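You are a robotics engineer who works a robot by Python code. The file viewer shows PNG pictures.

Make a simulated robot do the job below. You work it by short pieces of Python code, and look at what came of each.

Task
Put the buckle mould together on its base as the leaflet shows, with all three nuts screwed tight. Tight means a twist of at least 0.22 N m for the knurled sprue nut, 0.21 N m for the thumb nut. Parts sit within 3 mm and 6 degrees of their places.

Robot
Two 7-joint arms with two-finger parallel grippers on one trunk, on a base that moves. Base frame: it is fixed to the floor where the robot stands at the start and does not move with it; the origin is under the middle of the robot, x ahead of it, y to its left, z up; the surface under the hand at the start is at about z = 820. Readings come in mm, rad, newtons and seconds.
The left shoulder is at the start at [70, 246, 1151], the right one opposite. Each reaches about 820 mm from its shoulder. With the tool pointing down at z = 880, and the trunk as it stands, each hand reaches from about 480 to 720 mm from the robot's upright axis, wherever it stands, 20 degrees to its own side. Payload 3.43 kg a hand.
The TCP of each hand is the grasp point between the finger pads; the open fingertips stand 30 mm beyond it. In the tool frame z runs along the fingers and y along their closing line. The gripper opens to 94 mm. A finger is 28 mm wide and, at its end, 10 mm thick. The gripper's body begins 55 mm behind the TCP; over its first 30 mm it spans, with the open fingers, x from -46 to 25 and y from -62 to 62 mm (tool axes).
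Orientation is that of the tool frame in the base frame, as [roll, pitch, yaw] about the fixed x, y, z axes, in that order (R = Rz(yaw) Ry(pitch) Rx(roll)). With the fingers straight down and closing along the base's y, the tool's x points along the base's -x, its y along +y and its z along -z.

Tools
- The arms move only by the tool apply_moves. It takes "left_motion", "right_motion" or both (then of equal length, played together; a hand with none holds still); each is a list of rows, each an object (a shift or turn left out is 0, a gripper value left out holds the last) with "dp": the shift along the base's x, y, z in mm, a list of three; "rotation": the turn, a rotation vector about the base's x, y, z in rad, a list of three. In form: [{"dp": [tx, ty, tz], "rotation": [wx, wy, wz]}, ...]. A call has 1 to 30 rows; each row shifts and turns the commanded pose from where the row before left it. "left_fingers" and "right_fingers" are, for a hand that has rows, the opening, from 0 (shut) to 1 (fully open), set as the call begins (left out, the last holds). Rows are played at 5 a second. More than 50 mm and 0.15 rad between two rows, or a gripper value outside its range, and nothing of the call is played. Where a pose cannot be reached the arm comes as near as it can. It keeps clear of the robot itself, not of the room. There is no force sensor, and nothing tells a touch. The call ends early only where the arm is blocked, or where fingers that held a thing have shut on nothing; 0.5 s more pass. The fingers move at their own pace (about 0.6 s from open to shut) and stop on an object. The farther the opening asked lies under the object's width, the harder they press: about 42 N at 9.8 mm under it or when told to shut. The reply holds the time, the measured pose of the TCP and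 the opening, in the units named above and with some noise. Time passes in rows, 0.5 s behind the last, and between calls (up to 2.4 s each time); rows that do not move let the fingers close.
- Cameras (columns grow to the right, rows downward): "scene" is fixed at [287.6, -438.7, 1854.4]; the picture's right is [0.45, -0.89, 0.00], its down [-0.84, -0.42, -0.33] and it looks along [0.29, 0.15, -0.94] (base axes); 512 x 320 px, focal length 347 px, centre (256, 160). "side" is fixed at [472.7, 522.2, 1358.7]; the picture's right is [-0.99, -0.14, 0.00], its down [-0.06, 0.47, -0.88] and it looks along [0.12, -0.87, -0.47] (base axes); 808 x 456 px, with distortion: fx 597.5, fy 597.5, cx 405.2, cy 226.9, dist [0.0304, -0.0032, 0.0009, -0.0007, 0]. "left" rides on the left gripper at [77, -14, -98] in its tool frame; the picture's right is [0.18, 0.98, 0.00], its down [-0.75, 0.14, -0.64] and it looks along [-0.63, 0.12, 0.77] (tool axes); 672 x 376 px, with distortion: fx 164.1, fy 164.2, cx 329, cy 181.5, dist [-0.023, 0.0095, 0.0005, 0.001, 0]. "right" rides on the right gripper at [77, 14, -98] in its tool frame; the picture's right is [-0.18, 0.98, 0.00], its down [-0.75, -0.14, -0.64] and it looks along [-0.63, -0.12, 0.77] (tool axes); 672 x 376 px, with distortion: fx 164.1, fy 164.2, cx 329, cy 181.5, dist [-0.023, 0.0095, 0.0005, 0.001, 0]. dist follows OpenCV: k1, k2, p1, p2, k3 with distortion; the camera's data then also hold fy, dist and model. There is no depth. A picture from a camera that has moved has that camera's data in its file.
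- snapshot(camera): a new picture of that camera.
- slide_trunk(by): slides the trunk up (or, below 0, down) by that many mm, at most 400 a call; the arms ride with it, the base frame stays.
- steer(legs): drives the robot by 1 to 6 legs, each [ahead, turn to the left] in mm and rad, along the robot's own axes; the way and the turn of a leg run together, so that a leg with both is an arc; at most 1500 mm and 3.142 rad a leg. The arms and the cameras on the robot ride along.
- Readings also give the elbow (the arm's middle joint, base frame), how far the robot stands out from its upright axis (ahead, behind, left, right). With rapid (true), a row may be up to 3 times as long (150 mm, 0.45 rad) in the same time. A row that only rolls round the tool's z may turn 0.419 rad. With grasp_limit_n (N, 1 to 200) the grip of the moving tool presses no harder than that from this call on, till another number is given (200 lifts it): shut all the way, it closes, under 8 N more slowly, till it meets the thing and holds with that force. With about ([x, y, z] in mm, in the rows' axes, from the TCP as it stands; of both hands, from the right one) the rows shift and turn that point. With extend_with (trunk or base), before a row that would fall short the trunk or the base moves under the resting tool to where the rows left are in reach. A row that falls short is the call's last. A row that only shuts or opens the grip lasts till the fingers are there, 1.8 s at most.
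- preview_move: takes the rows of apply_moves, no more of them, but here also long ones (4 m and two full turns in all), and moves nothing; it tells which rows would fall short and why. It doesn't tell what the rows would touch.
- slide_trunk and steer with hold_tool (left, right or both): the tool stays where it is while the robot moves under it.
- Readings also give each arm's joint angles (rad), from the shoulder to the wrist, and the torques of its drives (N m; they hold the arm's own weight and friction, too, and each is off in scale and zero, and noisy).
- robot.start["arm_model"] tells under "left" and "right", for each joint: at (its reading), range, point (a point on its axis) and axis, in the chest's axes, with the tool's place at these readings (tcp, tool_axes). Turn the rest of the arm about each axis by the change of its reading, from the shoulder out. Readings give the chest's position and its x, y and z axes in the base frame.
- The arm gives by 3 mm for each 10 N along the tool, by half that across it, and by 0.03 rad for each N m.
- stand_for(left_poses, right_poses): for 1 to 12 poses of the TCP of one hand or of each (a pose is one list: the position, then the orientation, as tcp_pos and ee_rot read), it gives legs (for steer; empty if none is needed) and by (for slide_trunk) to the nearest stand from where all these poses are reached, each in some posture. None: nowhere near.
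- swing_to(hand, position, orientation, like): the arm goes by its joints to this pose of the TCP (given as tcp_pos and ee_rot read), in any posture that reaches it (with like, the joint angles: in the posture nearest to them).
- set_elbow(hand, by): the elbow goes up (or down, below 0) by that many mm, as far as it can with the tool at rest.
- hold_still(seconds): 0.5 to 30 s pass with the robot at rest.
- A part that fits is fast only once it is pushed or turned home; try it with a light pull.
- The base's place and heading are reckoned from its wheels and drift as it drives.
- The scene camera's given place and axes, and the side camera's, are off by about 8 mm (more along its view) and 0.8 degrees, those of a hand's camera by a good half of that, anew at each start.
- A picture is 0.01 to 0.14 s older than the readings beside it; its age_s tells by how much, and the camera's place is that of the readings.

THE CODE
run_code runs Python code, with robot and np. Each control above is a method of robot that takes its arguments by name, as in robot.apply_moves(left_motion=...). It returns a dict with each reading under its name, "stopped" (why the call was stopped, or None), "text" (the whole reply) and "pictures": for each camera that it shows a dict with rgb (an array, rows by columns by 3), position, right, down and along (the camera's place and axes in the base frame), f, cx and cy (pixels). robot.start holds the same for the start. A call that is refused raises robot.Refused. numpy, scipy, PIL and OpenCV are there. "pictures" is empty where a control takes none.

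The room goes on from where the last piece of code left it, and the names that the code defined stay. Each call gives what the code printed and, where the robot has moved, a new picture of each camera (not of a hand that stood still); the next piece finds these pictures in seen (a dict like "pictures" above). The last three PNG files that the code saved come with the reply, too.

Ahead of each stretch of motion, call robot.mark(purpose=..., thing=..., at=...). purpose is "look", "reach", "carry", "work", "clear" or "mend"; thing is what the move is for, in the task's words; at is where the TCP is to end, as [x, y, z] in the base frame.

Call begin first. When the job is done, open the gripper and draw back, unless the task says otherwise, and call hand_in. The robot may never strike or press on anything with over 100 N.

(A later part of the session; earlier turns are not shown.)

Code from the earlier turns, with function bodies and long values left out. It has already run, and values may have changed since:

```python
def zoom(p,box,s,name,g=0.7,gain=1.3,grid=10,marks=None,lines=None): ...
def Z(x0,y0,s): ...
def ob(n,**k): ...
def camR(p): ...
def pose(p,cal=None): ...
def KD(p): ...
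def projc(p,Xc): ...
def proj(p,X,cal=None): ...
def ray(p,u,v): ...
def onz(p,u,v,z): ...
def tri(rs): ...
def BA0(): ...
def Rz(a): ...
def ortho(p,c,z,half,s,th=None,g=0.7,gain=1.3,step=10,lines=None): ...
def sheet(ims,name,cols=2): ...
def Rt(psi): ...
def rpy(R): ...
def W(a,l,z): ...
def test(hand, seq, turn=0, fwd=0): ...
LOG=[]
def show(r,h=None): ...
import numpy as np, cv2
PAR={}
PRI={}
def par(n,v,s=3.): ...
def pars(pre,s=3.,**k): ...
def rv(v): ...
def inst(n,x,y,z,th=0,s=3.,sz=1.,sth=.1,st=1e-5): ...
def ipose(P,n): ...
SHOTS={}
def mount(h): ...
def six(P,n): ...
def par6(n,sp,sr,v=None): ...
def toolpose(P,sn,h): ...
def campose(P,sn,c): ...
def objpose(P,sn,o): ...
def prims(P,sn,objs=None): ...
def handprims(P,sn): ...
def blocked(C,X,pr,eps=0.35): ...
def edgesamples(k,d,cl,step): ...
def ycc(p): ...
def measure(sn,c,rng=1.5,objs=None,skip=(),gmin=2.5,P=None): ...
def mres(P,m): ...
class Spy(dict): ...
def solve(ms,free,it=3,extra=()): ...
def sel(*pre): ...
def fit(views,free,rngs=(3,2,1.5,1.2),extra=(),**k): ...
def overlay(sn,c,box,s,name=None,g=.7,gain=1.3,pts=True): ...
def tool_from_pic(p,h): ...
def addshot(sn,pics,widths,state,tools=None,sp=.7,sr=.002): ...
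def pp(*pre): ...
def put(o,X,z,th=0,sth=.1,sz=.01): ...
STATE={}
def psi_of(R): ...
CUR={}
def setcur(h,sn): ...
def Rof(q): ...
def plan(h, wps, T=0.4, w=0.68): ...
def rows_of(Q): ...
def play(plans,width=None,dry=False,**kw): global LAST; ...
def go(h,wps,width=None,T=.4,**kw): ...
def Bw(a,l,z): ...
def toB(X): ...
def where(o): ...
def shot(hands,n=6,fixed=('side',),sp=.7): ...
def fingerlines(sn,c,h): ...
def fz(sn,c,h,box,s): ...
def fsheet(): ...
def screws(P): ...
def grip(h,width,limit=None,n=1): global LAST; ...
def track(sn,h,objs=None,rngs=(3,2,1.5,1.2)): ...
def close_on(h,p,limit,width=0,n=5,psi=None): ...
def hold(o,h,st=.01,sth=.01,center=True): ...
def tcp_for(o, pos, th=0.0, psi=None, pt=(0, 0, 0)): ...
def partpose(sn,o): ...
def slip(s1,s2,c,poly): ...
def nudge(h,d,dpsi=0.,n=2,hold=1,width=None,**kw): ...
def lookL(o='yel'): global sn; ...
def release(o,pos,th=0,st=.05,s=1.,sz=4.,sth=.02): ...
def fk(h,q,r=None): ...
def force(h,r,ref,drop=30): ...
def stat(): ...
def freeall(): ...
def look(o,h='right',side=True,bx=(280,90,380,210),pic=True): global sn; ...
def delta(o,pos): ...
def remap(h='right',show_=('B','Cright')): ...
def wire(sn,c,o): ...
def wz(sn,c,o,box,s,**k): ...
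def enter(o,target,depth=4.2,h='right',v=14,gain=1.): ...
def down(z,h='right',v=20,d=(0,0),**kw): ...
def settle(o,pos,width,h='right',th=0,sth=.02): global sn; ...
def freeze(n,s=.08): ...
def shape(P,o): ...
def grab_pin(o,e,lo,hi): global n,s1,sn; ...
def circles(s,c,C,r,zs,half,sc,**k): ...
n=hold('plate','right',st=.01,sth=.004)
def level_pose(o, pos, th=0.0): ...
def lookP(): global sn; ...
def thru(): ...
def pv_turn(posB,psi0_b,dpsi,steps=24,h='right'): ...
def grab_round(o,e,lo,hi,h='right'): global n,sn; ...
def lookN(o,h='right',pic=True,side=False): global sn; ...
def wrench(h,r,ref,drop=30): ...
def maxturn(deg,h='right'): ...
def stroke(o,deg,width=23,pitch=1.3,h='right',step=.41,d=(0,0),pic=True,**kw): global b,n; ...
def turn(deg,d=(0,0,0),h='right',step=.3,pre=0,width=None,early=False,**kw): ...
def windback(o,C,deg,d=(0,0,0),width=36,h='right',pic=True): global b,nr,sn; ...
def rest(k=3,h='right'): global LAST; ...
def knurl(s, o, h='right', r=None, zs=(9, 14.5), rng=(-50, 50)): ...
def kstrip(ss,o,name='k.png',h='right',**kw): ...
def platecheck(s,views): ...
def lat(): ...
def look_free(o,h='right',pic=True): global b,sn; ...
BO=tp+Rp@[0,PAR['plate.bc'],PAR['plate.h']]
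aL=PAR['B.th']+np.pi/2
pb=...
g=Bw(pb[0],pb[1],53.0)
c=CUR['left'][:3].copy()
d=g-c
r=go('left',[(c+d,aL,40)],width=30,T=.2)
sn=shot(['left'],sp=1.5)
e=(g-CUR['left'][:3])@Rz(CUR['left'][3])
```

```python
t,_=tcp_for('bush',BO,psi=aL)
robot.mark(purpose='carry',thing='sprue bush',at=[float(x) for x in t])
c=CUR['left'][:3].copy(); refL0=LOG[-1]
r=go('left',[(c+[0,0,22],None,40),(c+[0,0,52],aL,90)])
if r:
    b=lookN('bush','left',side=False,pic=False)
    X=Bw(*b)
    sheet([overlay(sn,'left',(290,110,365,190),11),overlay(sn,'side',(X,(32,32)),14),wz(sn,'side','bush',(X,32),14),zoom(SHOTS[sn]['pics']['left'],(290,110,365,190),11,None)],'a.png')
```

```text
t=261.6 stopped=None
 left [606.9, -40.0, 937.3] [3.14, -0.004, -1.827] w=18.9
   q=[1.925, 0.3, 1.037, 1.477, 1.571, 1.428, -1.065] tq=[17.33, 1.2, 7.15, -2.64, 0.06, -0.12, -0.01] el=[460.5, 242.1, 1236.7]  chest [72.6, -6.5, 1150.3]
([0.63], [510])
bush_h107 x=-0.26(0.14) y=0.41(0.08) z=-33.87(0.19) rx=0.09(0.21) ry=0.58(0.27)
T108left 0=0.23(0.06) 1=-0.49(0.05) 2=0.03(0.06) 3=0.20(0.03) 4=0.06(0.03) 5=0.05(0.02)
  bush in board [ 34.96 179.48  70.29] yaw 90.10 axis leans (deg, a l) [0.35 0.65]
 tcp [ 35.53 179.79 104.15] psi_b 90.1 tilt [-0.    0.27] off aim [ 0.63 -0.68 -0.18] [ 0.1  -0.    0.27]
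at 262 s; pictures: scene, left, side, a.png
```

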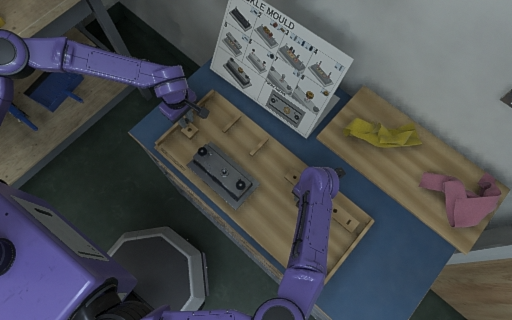

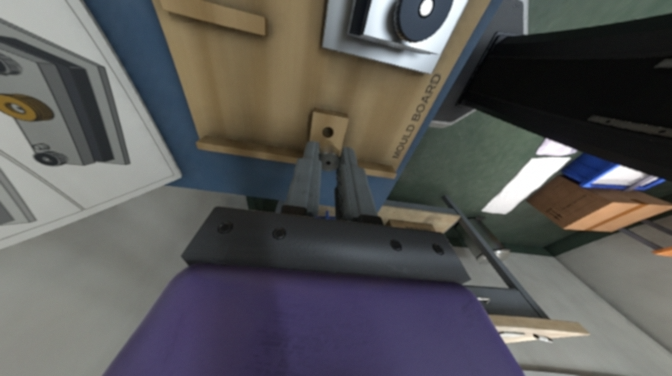

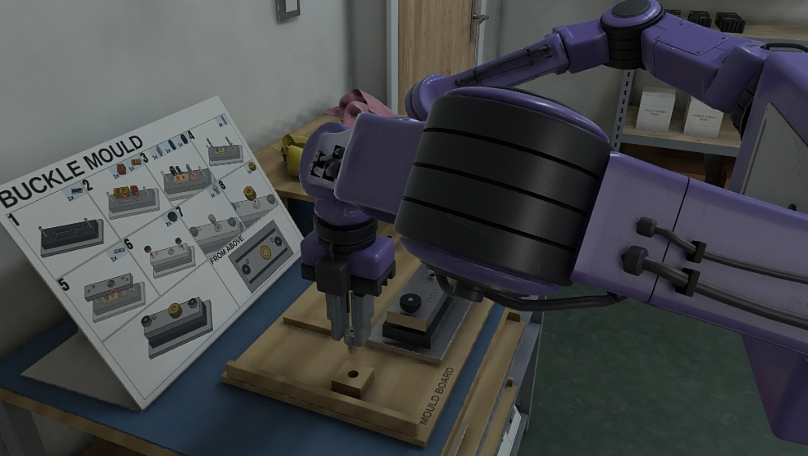

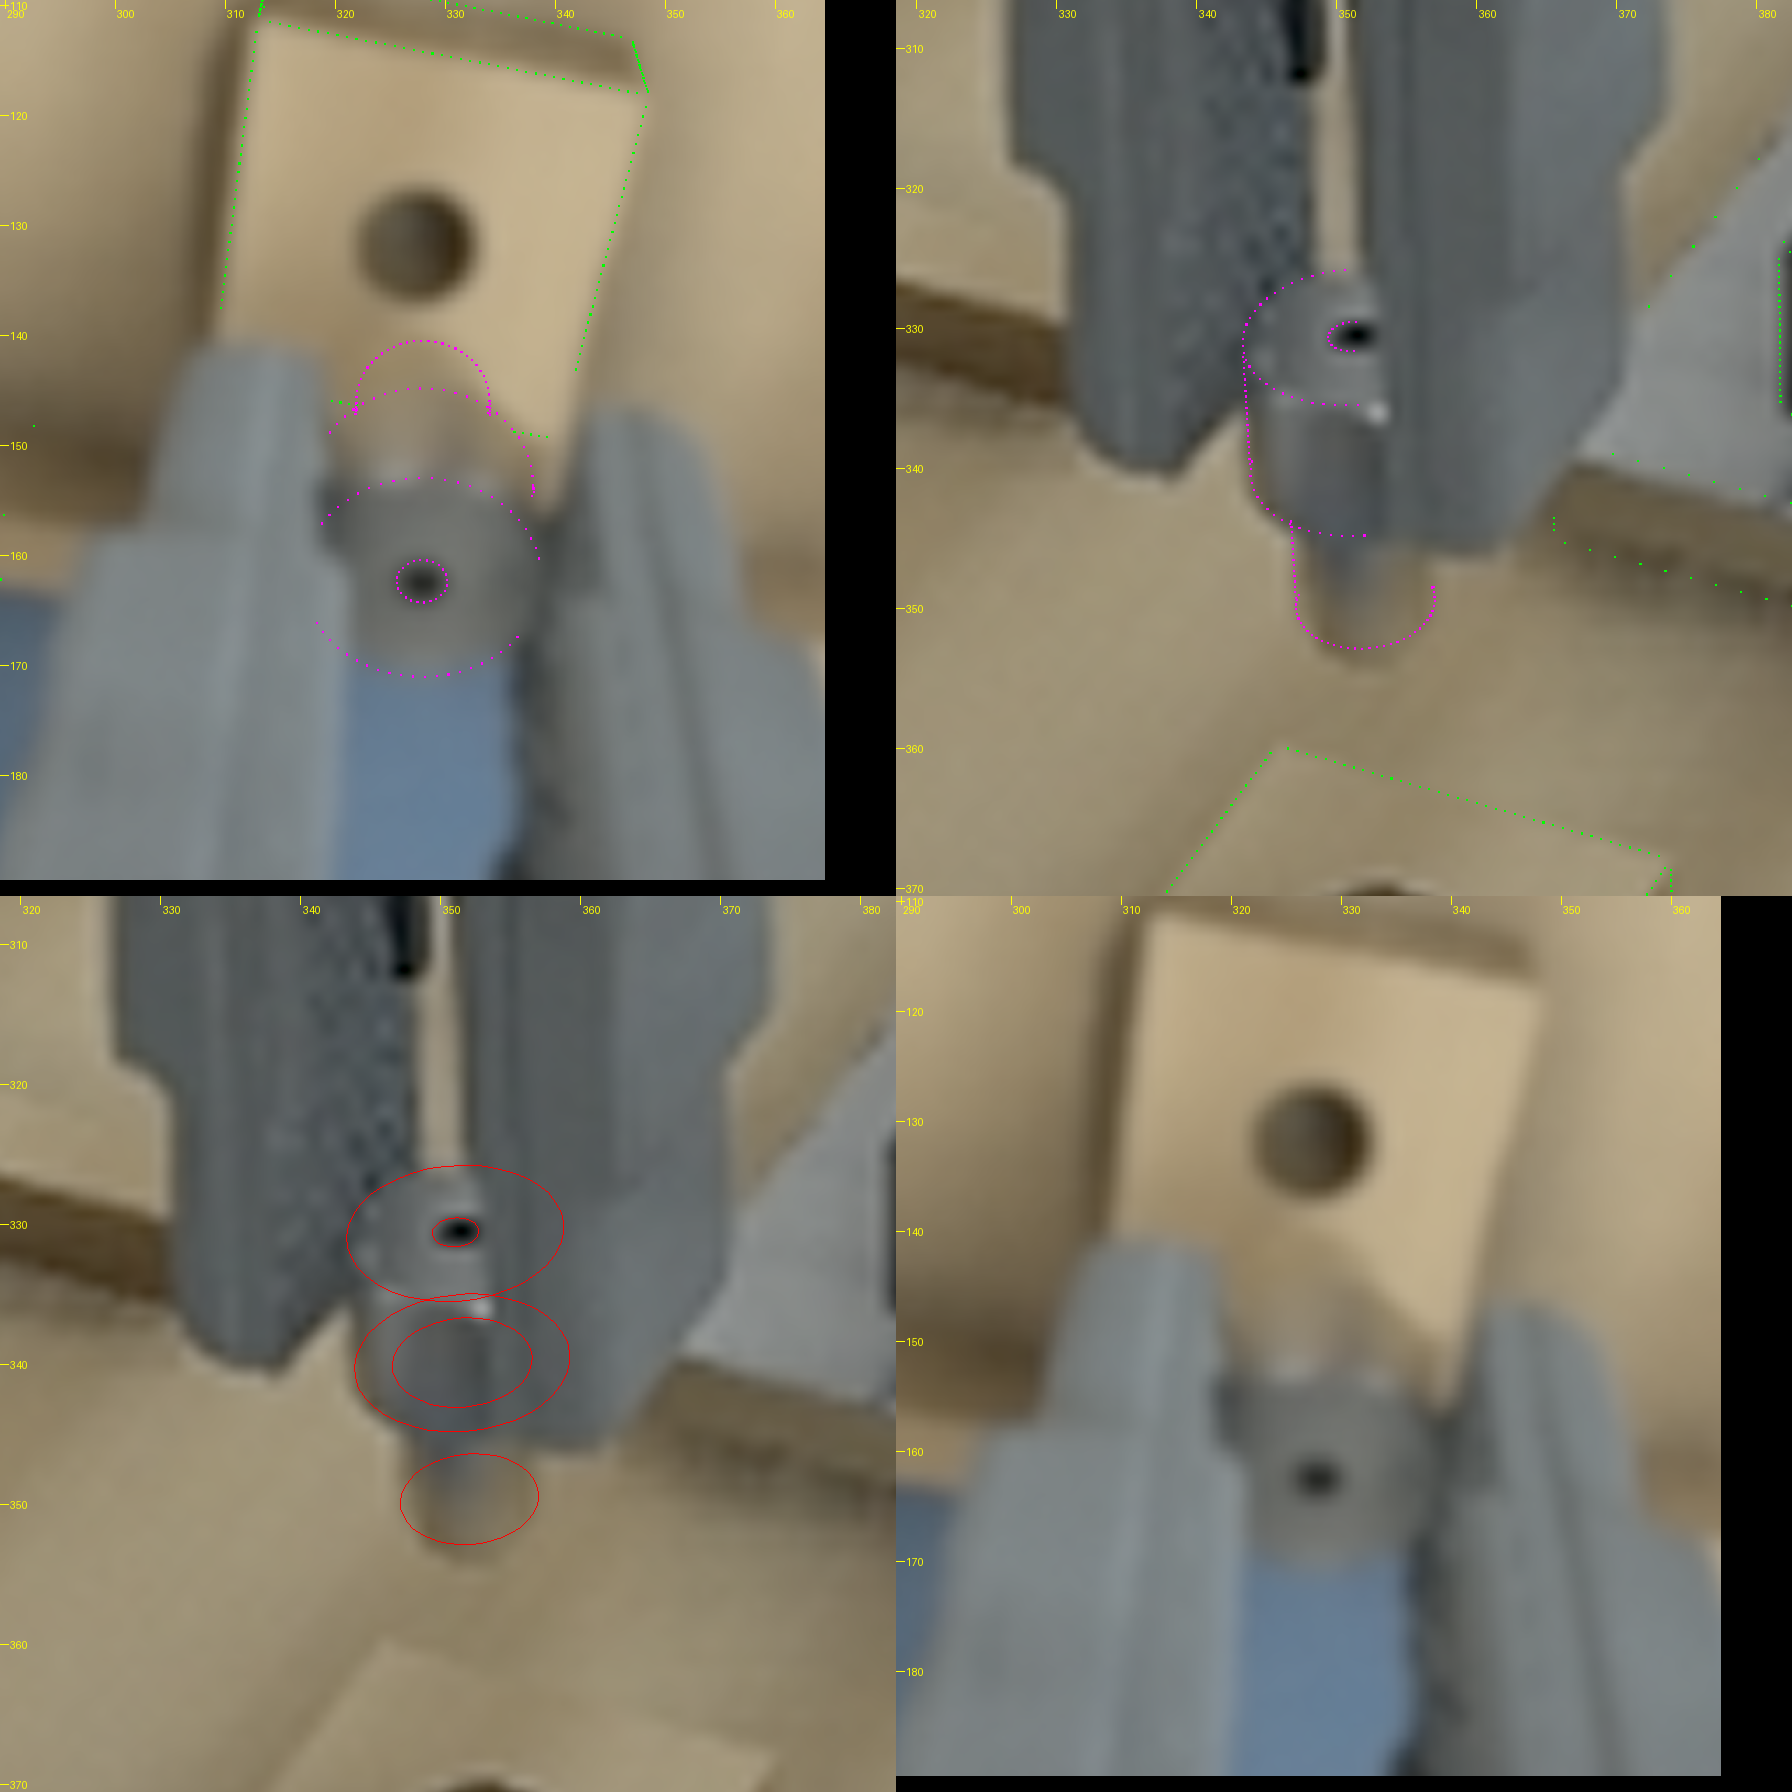

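```python
PAR['bush.h0']=17.3; PRI['bush.h0']=(17.3,.5)
for k,v,s in (('x',-.2,.15),('y',.4,.1),('z',-33.95,.1),('rx',0,.003),('ry',.003,.004)): PAR[n+'.'+k]=v; PRI[n+'.'+k]=(v,s)
W_=lambda a_,l_,z_:tcp_for('bush',(a_,l_,z_),psi=aL)[0]
r=go('left',[(W_(30,135,103),aL,170),(W_(3,5,103),aL,180),(W_(BO[0],BO[1],93),aL,90),(W_(BO[0],BO[1],80),aL,30)])
if r:
    ref=LOG[-1]; b=lookN('bush','left',pic=False); print(b-BO)
    sheet([overlay(sn,'left',(280,100,380,200),9),overlay(sn,'left',(220,0,440,220),4)],'a.png')
```

```text
t=264.3 stopped=None
 left [523.8, -215.3, 947.5] [-3.132, -0.001, -1.825] w=18.9
   q=[1.859, -0.199, 1.157, 1.141, 1.59, 1.522, -0.892] tq=[15.19, 3.14, 6.77, -2.79, 0.06, -0.17, 0.03] el=[434.9, 98.8, 1217.7]  chest [72.5, -6.6, 1150.3]
([0.84], [467])
bush_h107 x=-0.25(0.09) y=0.36(0.06) z=-33.94(0.09) rx=0.05(0.16) ry=0.37(0.21)
T109left 0=-0.48(0.05) 1=-1.14(0.04) 2=0.67(0.08) 3=-0.09(0.03) 4=-0.03(0.02) 5=-0.24(0.03)
  bush in board [  0.04 -11.92  80.06] yaw 89.93 axis leans (deg, a l) [-0.52  0.64]
 tcp [  0.06 -11.51 114.01] psi_b 89.9 tilt [-0.41 -0.48] off aim [-0.08  0.64  0.06] [-0.07 -0.41 -0.48]
[ 0.3   0.42 21.8 ]
at 264 s; pictures: scene, left, side, a.png
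```

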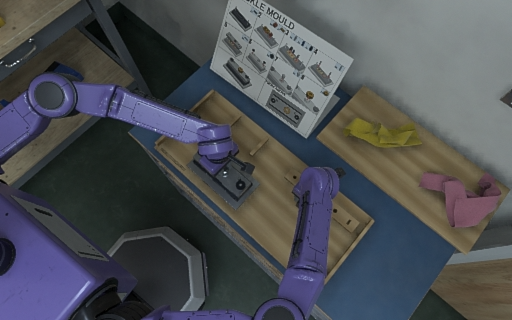

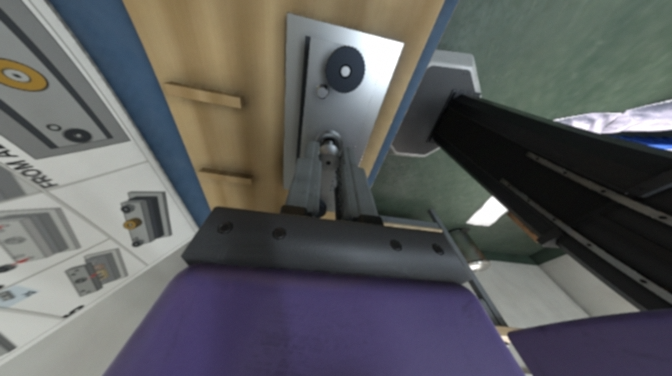

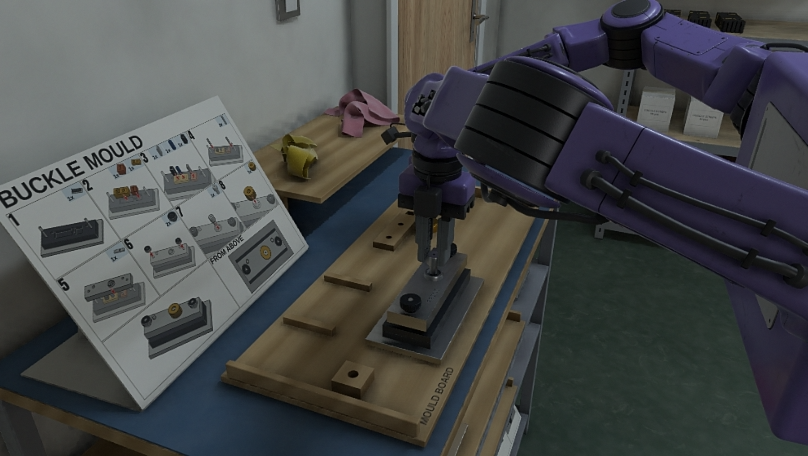

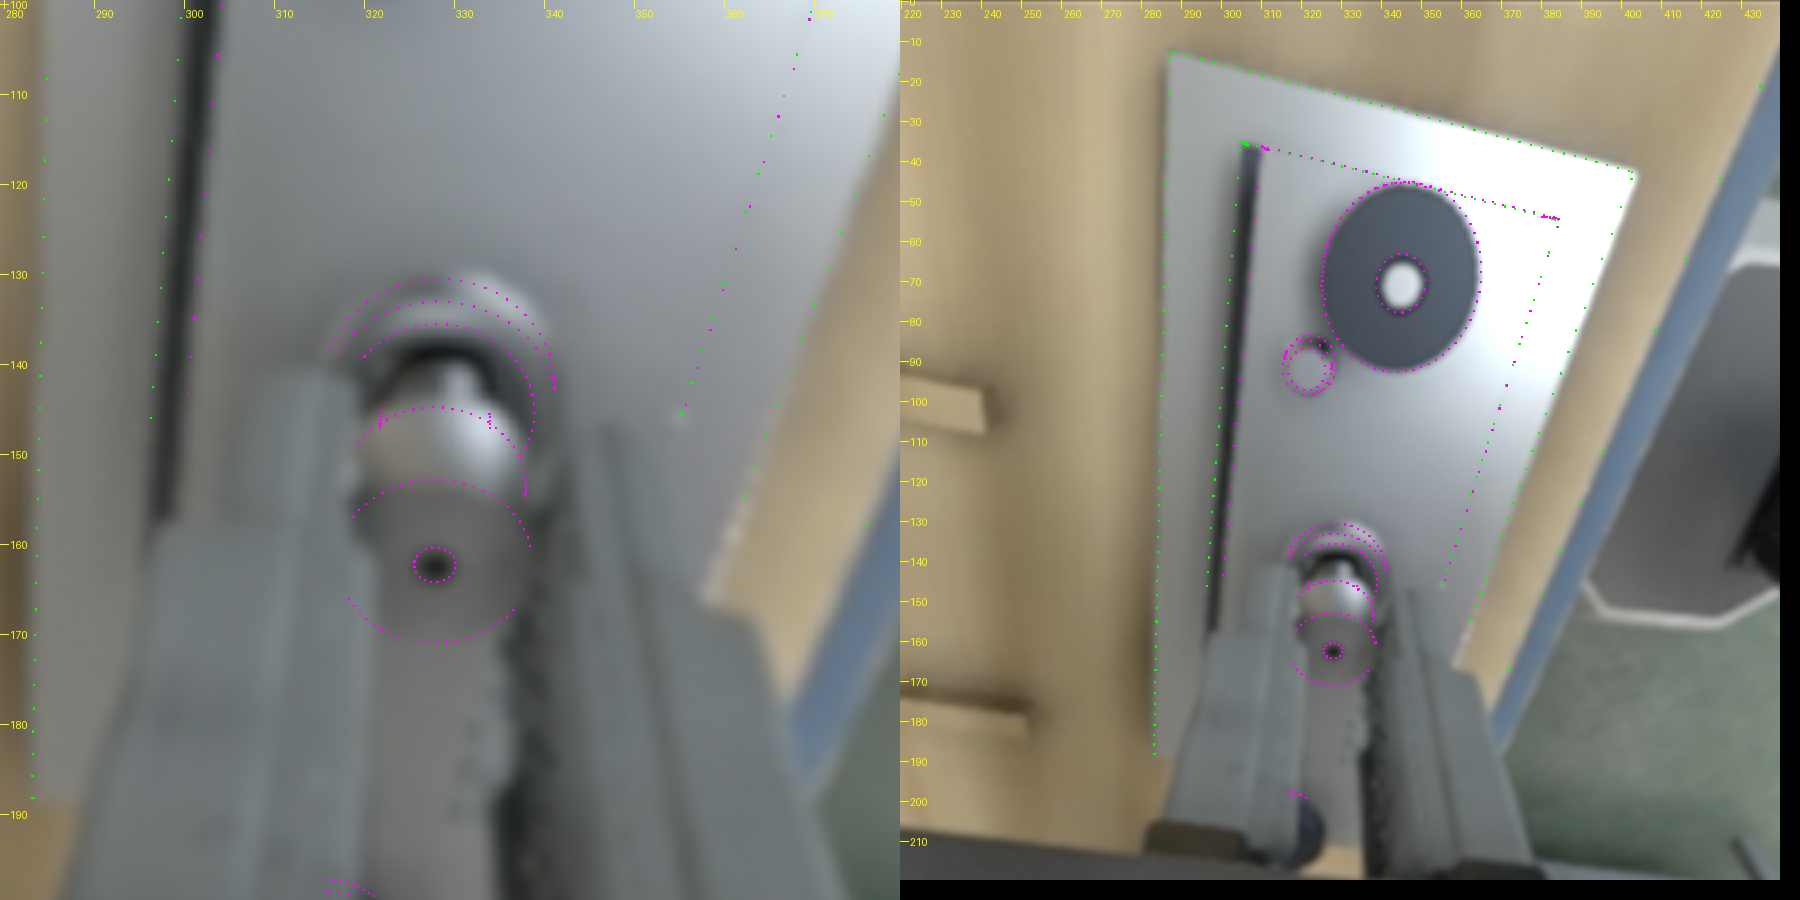

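```python
freeze(n,.1)
t,_=tcp_for('bush',(BO[0],BO[1],53.),psi=CUR['left'][3],pt=(0,0,-18)); c=CUR['left'][:3].copy(); d=t-c; print(d@Rz(PAR['B.th'])); d[:2]*=.8; tl=CUR['left'][4:]*.25
r=go('left',[(c+d*[1,1,.25],CUR['left'][3],10,tl),(c+d,CUR['left'][3],16,tl)],T=.2)
print('force',force('left',LOG[-1],ref,drop=50)); b=lookN('bush','left',side=True); print(b-BO)
```

```text
[ 0.05 -0.47 -9.07]
t=265.6 stopped=None
 left [524.1, -215.1, 937.6] [3.138, -0.001, -1.826] w=18.9
   q=[1.838, -0.208, 1.15, 1.124, 1.59, 1.52, -0.902] tq=[15.7, 2.22, 6.42, -3.36, 0.17, 0.06, -0.03] el=[435.1, 96.4, 1211.4]  chest [72.5, -6.6, 1150.3]
force [ 0.63 -0.66 -1.26]
([0.94, 0.93], [410, 44])
bush_h107 x=-0.34(0.06) y=0.41(0.06) z=-33.85(0.07) th=0.00(0.06) rx=0.06(0.06) ry=0.38(0.06)
T110left 0=-1.78(0.04) 1=0.24(0.04) 2=-0.98(0.07) 3=-0.10(0.03) 4=-0.03(0.02) 5=0.01(0.03)
  bush in board [ -0.31 -11.85  71.76] yaw 90.06 axis leans (deg, a l) [0.21 0.6 ]
 tcp [  0.19 -11.38 105.61] psi_b 90.1 tilt [-0.18  0.21] off aim [0.09 0.5  0.67] [ 0.13 -0.07  0.33]
[-0.05  0.49 13.5 ]
at 266 s; pictures: scene, left, side, a.png
```

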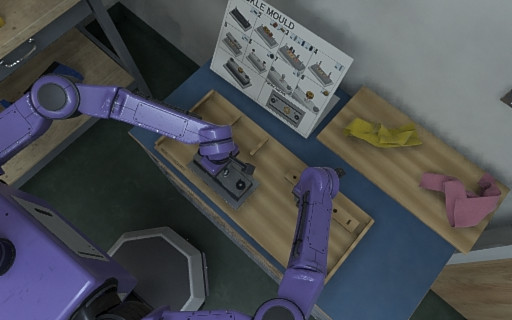

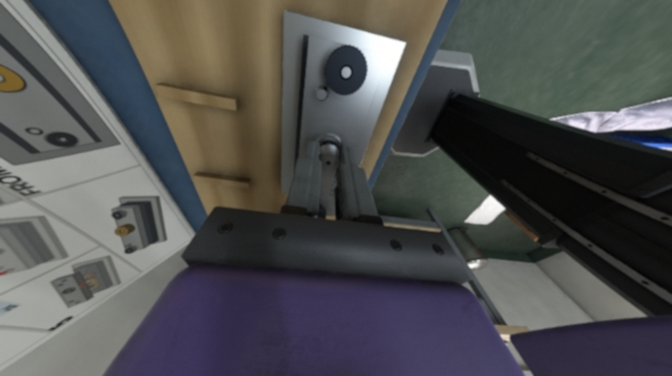

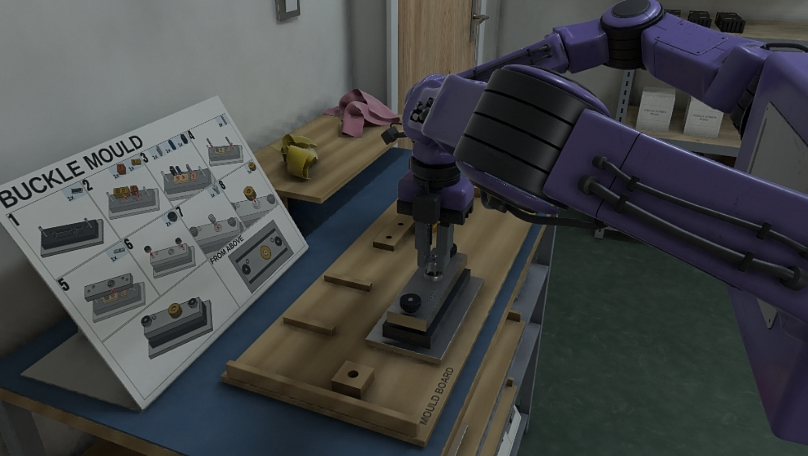

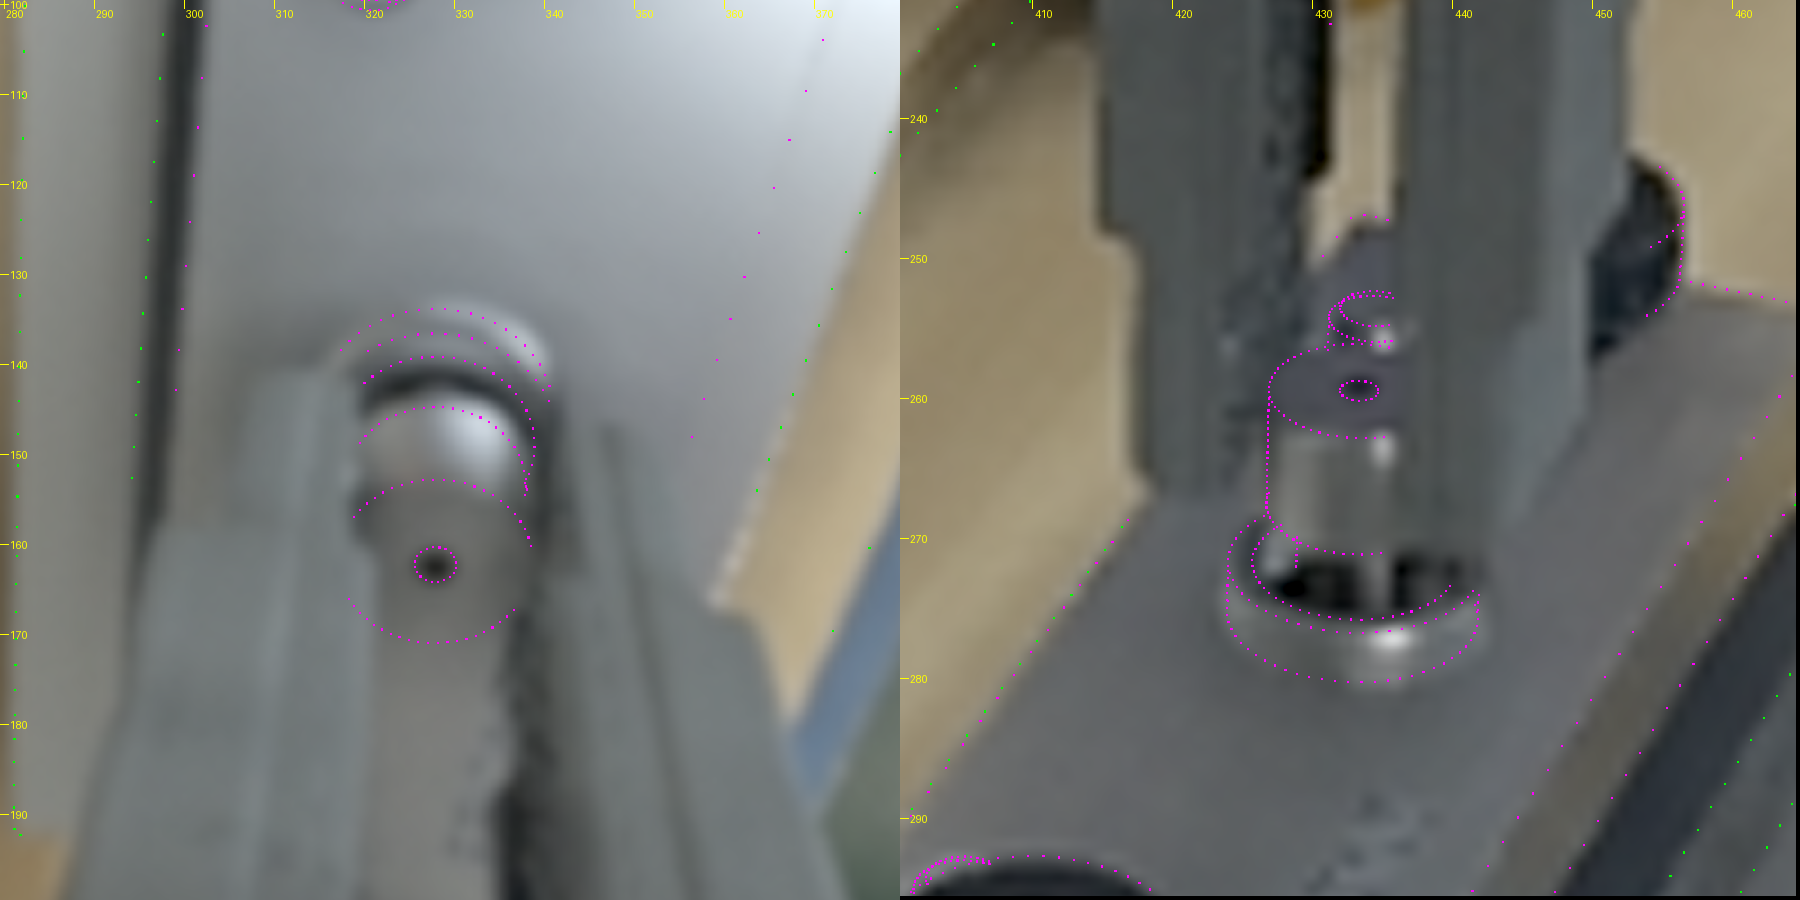

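```python
f=down(94.0,'left',v=16,d=(0,-.5)); b=lookN('bush','left',side=True); print(b-BO)
```

```text
t=266.9 stopped=None
 left [524.6, -215.7, 927.6] [3.138, -0.001, -1.826] w=18.9
   q=[1.815, -0.213, 1.14, 1.115, 1.583, 1.503, -0.895] tq=[15.17, 2.44, 6.39, -3.3, 0.06, -0.23, 0.08] el=[437.1, 94.9, 1205.8]  chest [72.4, -6.6, 1150.3]
force [-0.37  0.3   0.33]
([0.87, 0.7], [409, 31])
bush_h107 x=-0.26(0.06) y=0.37(0.06) z=-33.80(0.07) th=0.00(0.06) rx=0.04(0.06) ry=0.37(0.06)
T111left 0=0.07(0.04) 1=-0.90(0.03) 2=-0.21(0.07) 3=-0.10(0.03) 4=-0.01(0.02) 5=-0.11(0.03)
  bush in board [  0.22 -12.09  60.23] yaw 90.01 axis leans (deg, a l) [0.26 0.56]
 tcp [  0.72 -11.71  94.04] psi_b 90.0 tilt [-0.13  0.25] off aim [0.53 0.17 0.04] [-0.05  0.05  0.04]
[0.48 0.26 1.97]
at 267 s; pictures: scene, left, side, a.png
```

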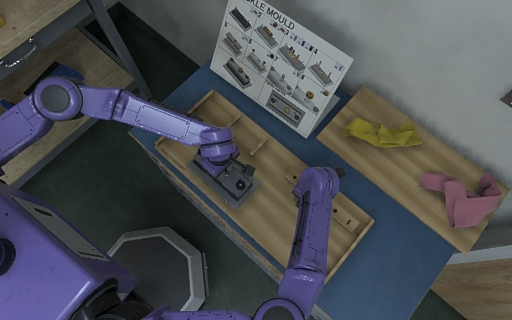

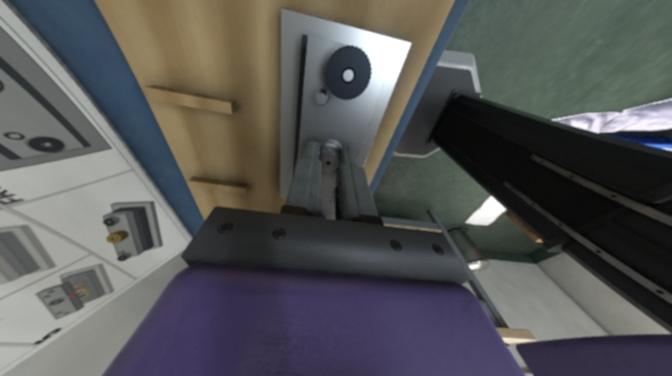

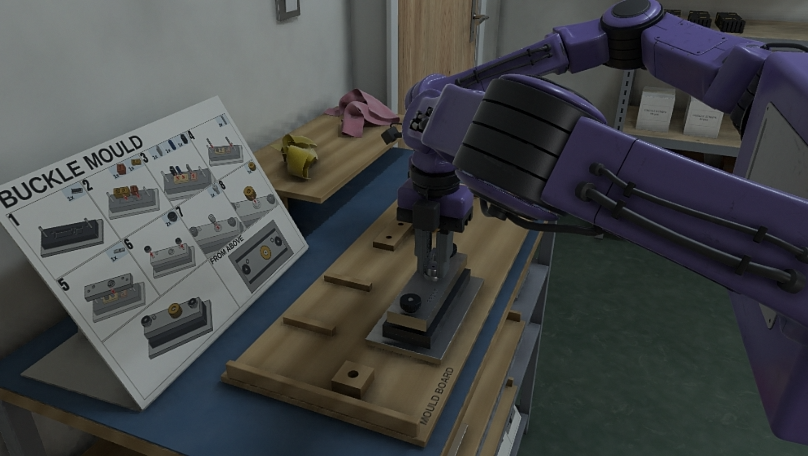

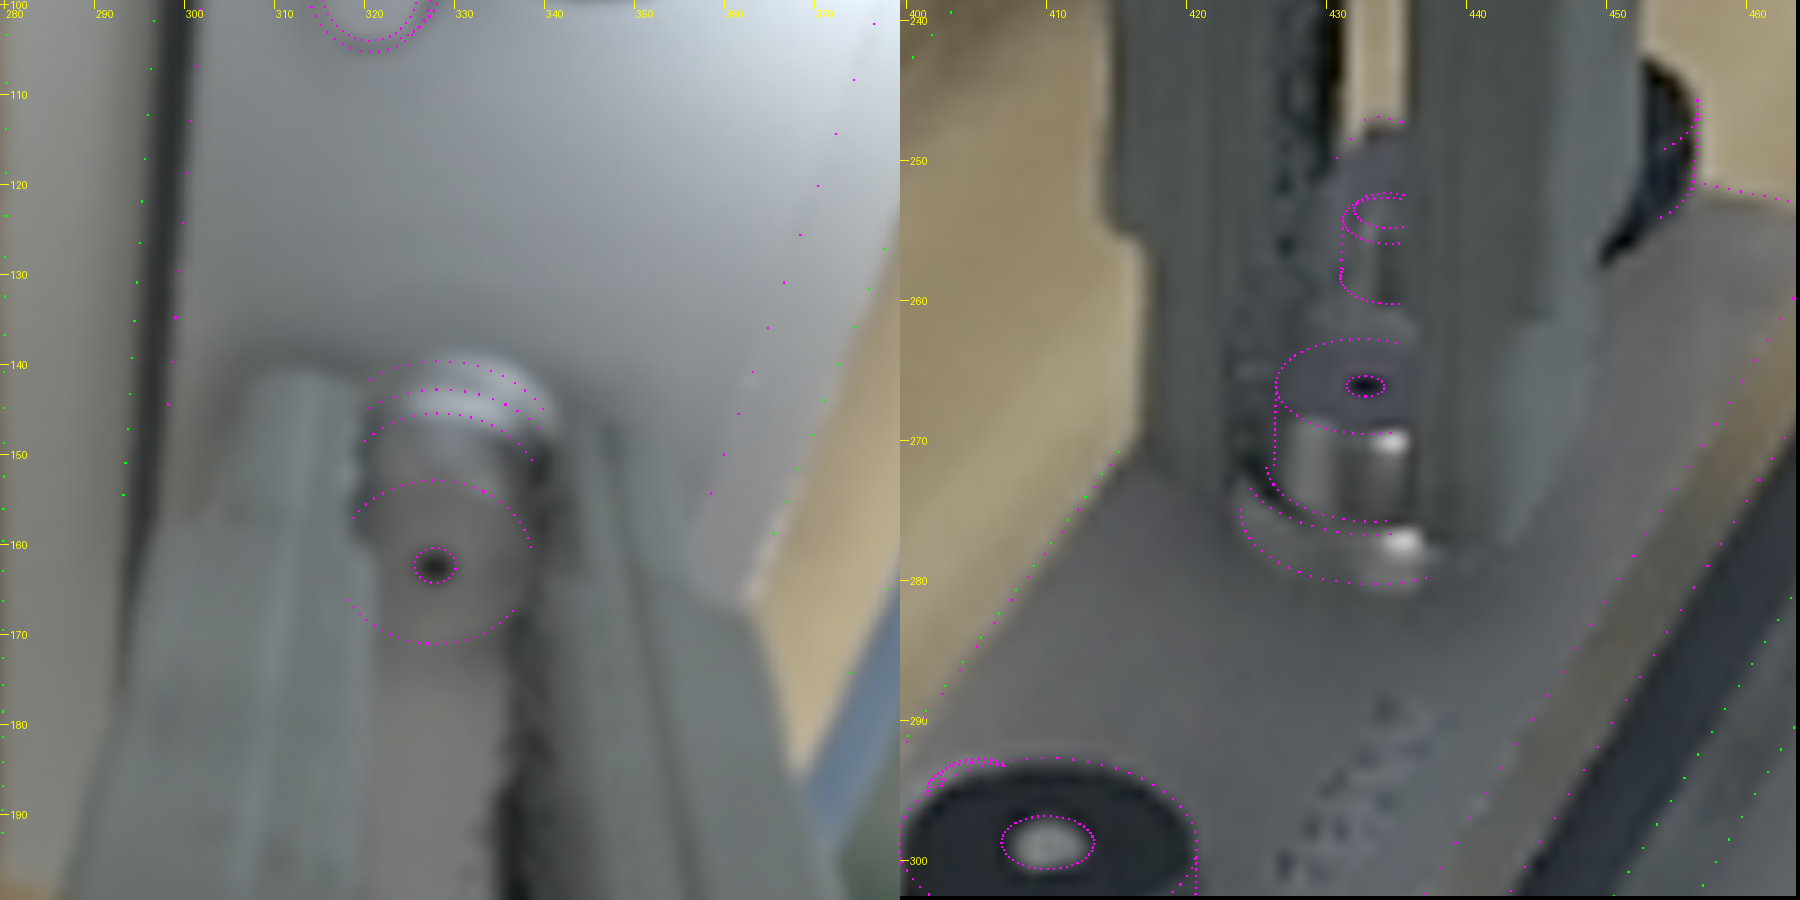

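```python
grip('left',32)
nb=release('bush',(BO[0],BO[1],58.3),0,st=.003,s=.3,sz=3,sth=1e-5)
sn=shot(['left'],sp=1.5); track(sn,'left',[x for x in stat() if x!='bush'],rngs=(4,3,2,1.5,1.2))
print(fit([(sn,'left',['bush']),(sn,'side',['bush'])],sel(nb),rngs=(3,2,1.5,1.2))); pp(nb)
sheet([overlay(sn,'left',(290,110,365,190),11),overlay(sn,'side',(Bw(*BO)+[0,0,8],(32,32)),14)],'a.png')
```

```text
t=267.4 stopped=None
 left [524.9, -216.0, 927.4] [3.138, -0.001, -1.826] w=32.7
   q=[1.813, -0.215, 1.14, 1.112, 1.583, 1.503, -0.895] tq=[15.44, 2.09, 6.98, -2.86, 0.13, 0.0, 0.02] el=[436.8, 95.9, 1206.6]  chest [72.5, -6.6, 1150.3]
track ([1.0], [404])
T112left 0=0.03(0.04) 1=-0.86(0.03) 2=-0.69(0.07) 3=-0.13(0.03) 4=-0.02(0.02) 5=-0.17(0.03)
 off from aim [ 0.31 -0.23 -0.76] deg [-0.05 -0.02  0.  ]  in board [  1.08 -11.86  93.28] psi 89.96275074565222 tilt [-0.15  0.26]
([0.55, 0.42], [59, 42])
bush_r111 x=0.14(0.06) y=-12.21(0.08) z=58.44(0.08) rx=-0.05(0.17) ry=0.03(0.17)
at 267 s; pictures: scene, left, side, a.png
```

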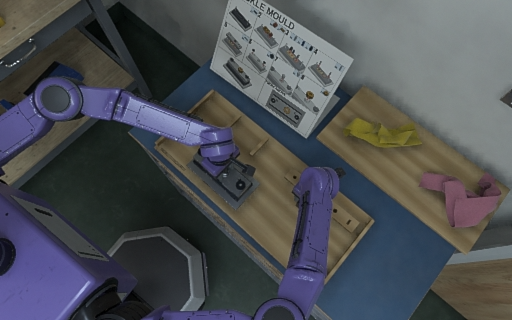

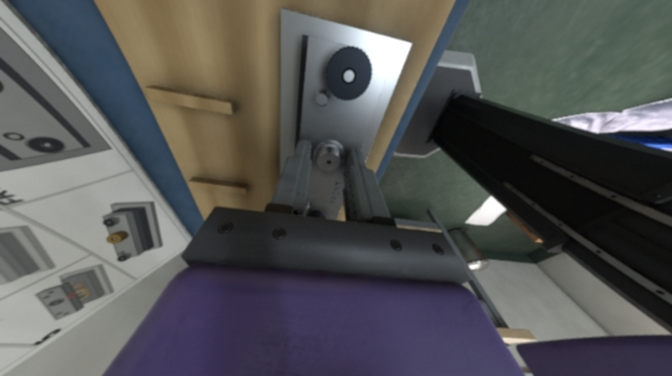

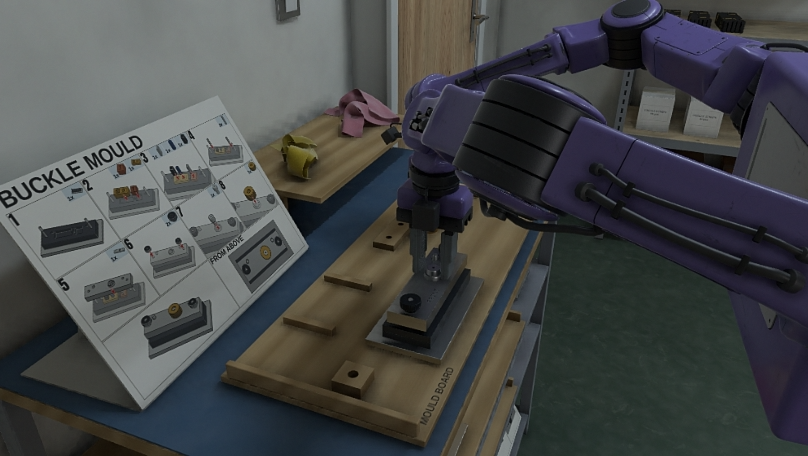

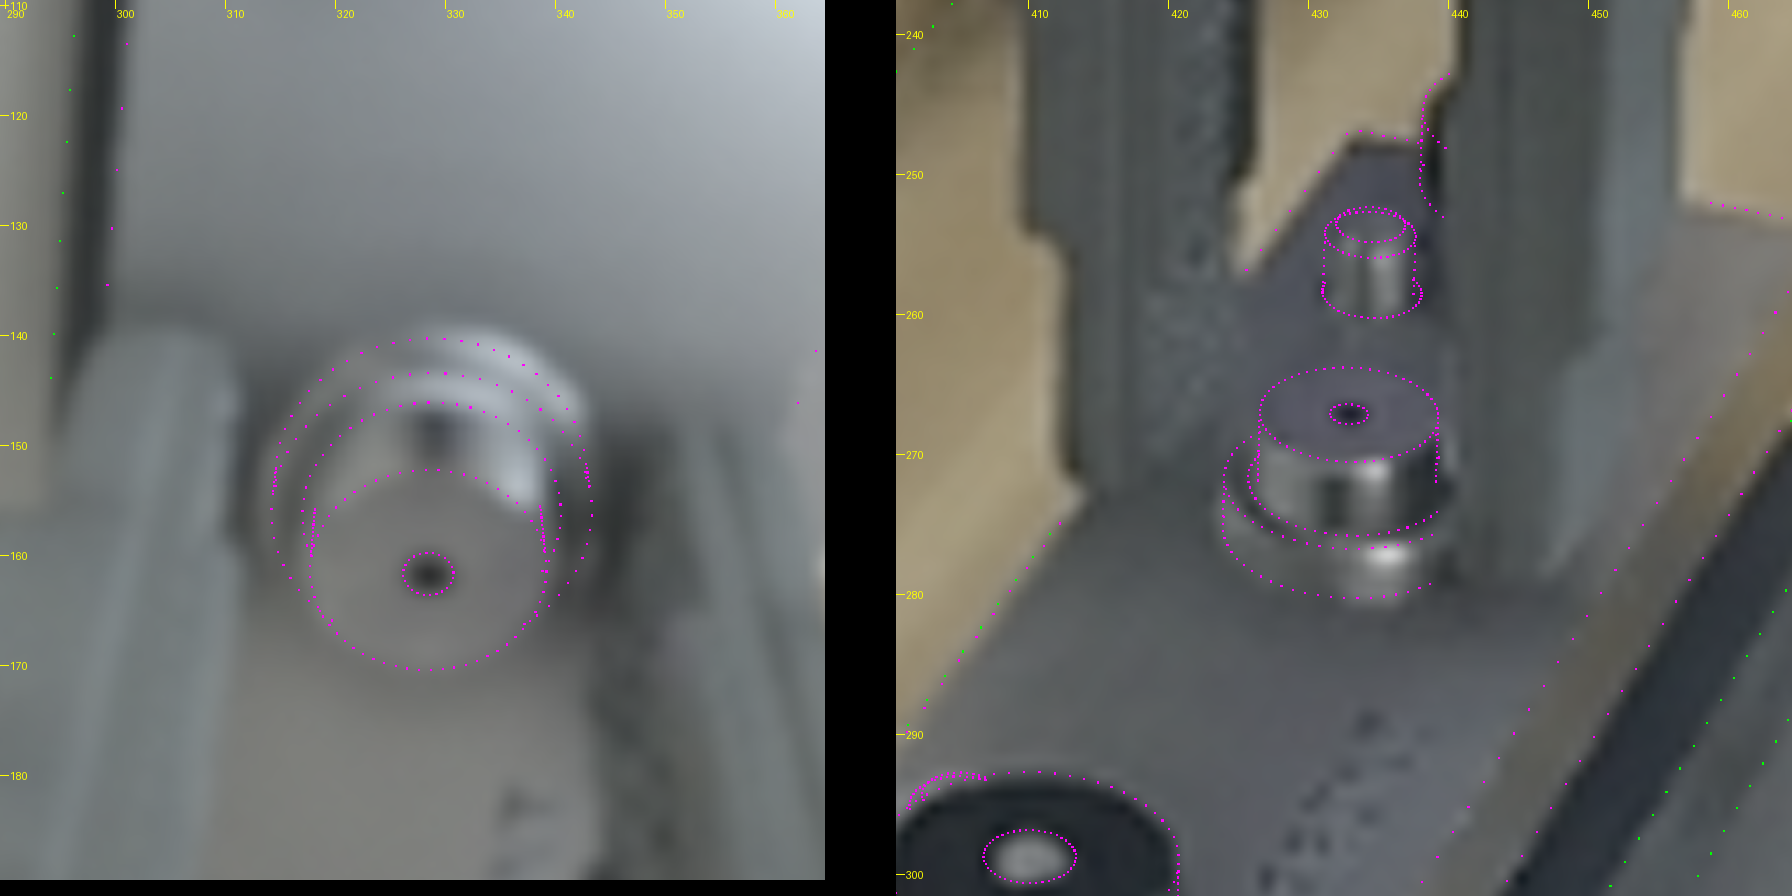

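```python
robot.mark(purpose='clear',thing='sprue bush',at=[600.,130.,1150.])
c=CUR['left'][:3].copy()
r=go('left',[(c+[0,0,22],aL,70),(c+[8,25,70],aL,180),((600,130,1150),aL,235)])
if r:
    p,_=where('snut'); a=PAR['B.th']+np.pi; g=Bw(p[0],p[1],33.5)
    sn=shot(['right'],sp=1.2); track(sn,'right',rngs=(4,3,2,1.5,1.2)); sfree=sn
    robot.mark(purpose='reach',thing='knurled sprue nut',at=[float(x) for x in g])
    c=CUR['right'][:3].copy(); d=g-c; d[:2]*=.8
    r=go('right',[(c+d*[1,1,.35],a,25),(c+d,a,40)],T=.2)
    sn=shot(['right'],sp=1.2); track(sn,'right',rngs=(4,3,2,1.5,1.2))
    e=(g-CUR['right'][:3])@Rz(CUR['right'][3]); print(p,e)
    sheet([overlay(sn,'right',(270,100,390,200),8),overlay(sn,'side',(370,200,490,340),6.5)],'a.png')
```

```text
t=271.1 stopped=None
 left [598.2, 131.1, 1149.4] [-3.135, 0.005, -1.826] w=32.7
   q=[2.452, 0.735, 0.963, 1.651, 1.552, 1.934, -1.567] tq=[12.96, -3.56, 6.49, -4.02, 0.16, 0.0, -0.05] el=[368.3, 373.2, 1317.1]  chest [71.7, -6.4, 1150.7]
track ([0.69], [808])
T113right 0=-0.29(0.02) 1=-0.03(0.02) 2=-0.29(0.02) 3=0.02(0.00) 4=-0.09(0.02) 5=0.01(0.01)
 off from aim [0.29 0.17 0.  ] deg [-0.19 -0.16 -0.02]  in board [  93.4  -249.77   52.14] psi 179.09186610081105 tilt [0.01 0.01]
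t=272.3 stopped=None
 right [556.2, -467.8, 868.3] [3.141, 0.003, -0.257] w=49.8
   q=[1.827, 0.956, 0.935, 1.442, -0.956, -1.395, -2.258] tq=[16.78, -2.41, 6.01, -0.89, -0.07, 0.09, 0.13] el=[245.7, -511.3, 1179.4]  chest [71.6, -6.3, 1150.7]
track ([0.73], [741])
T114right 0=0.07(0.01) 1=-0.14(0.02) 2=0.67(0.02) 3=0.10(0.00) 4=-0.16(0.02) 5=-0.07(0.01)
 off from aim [0.43 0.51 0.34] deg [ 0.04  0.03 -0.01]  in board [  93.82 -247.66   33.84] psi 180.0399608989239 tilt [ 0.03 -0.01]
[  93.58 -247.89   -0.  ] [ 0.25  0.22 -0.34]
at 272 s; pictures: scene, right, left, side, a.png
```

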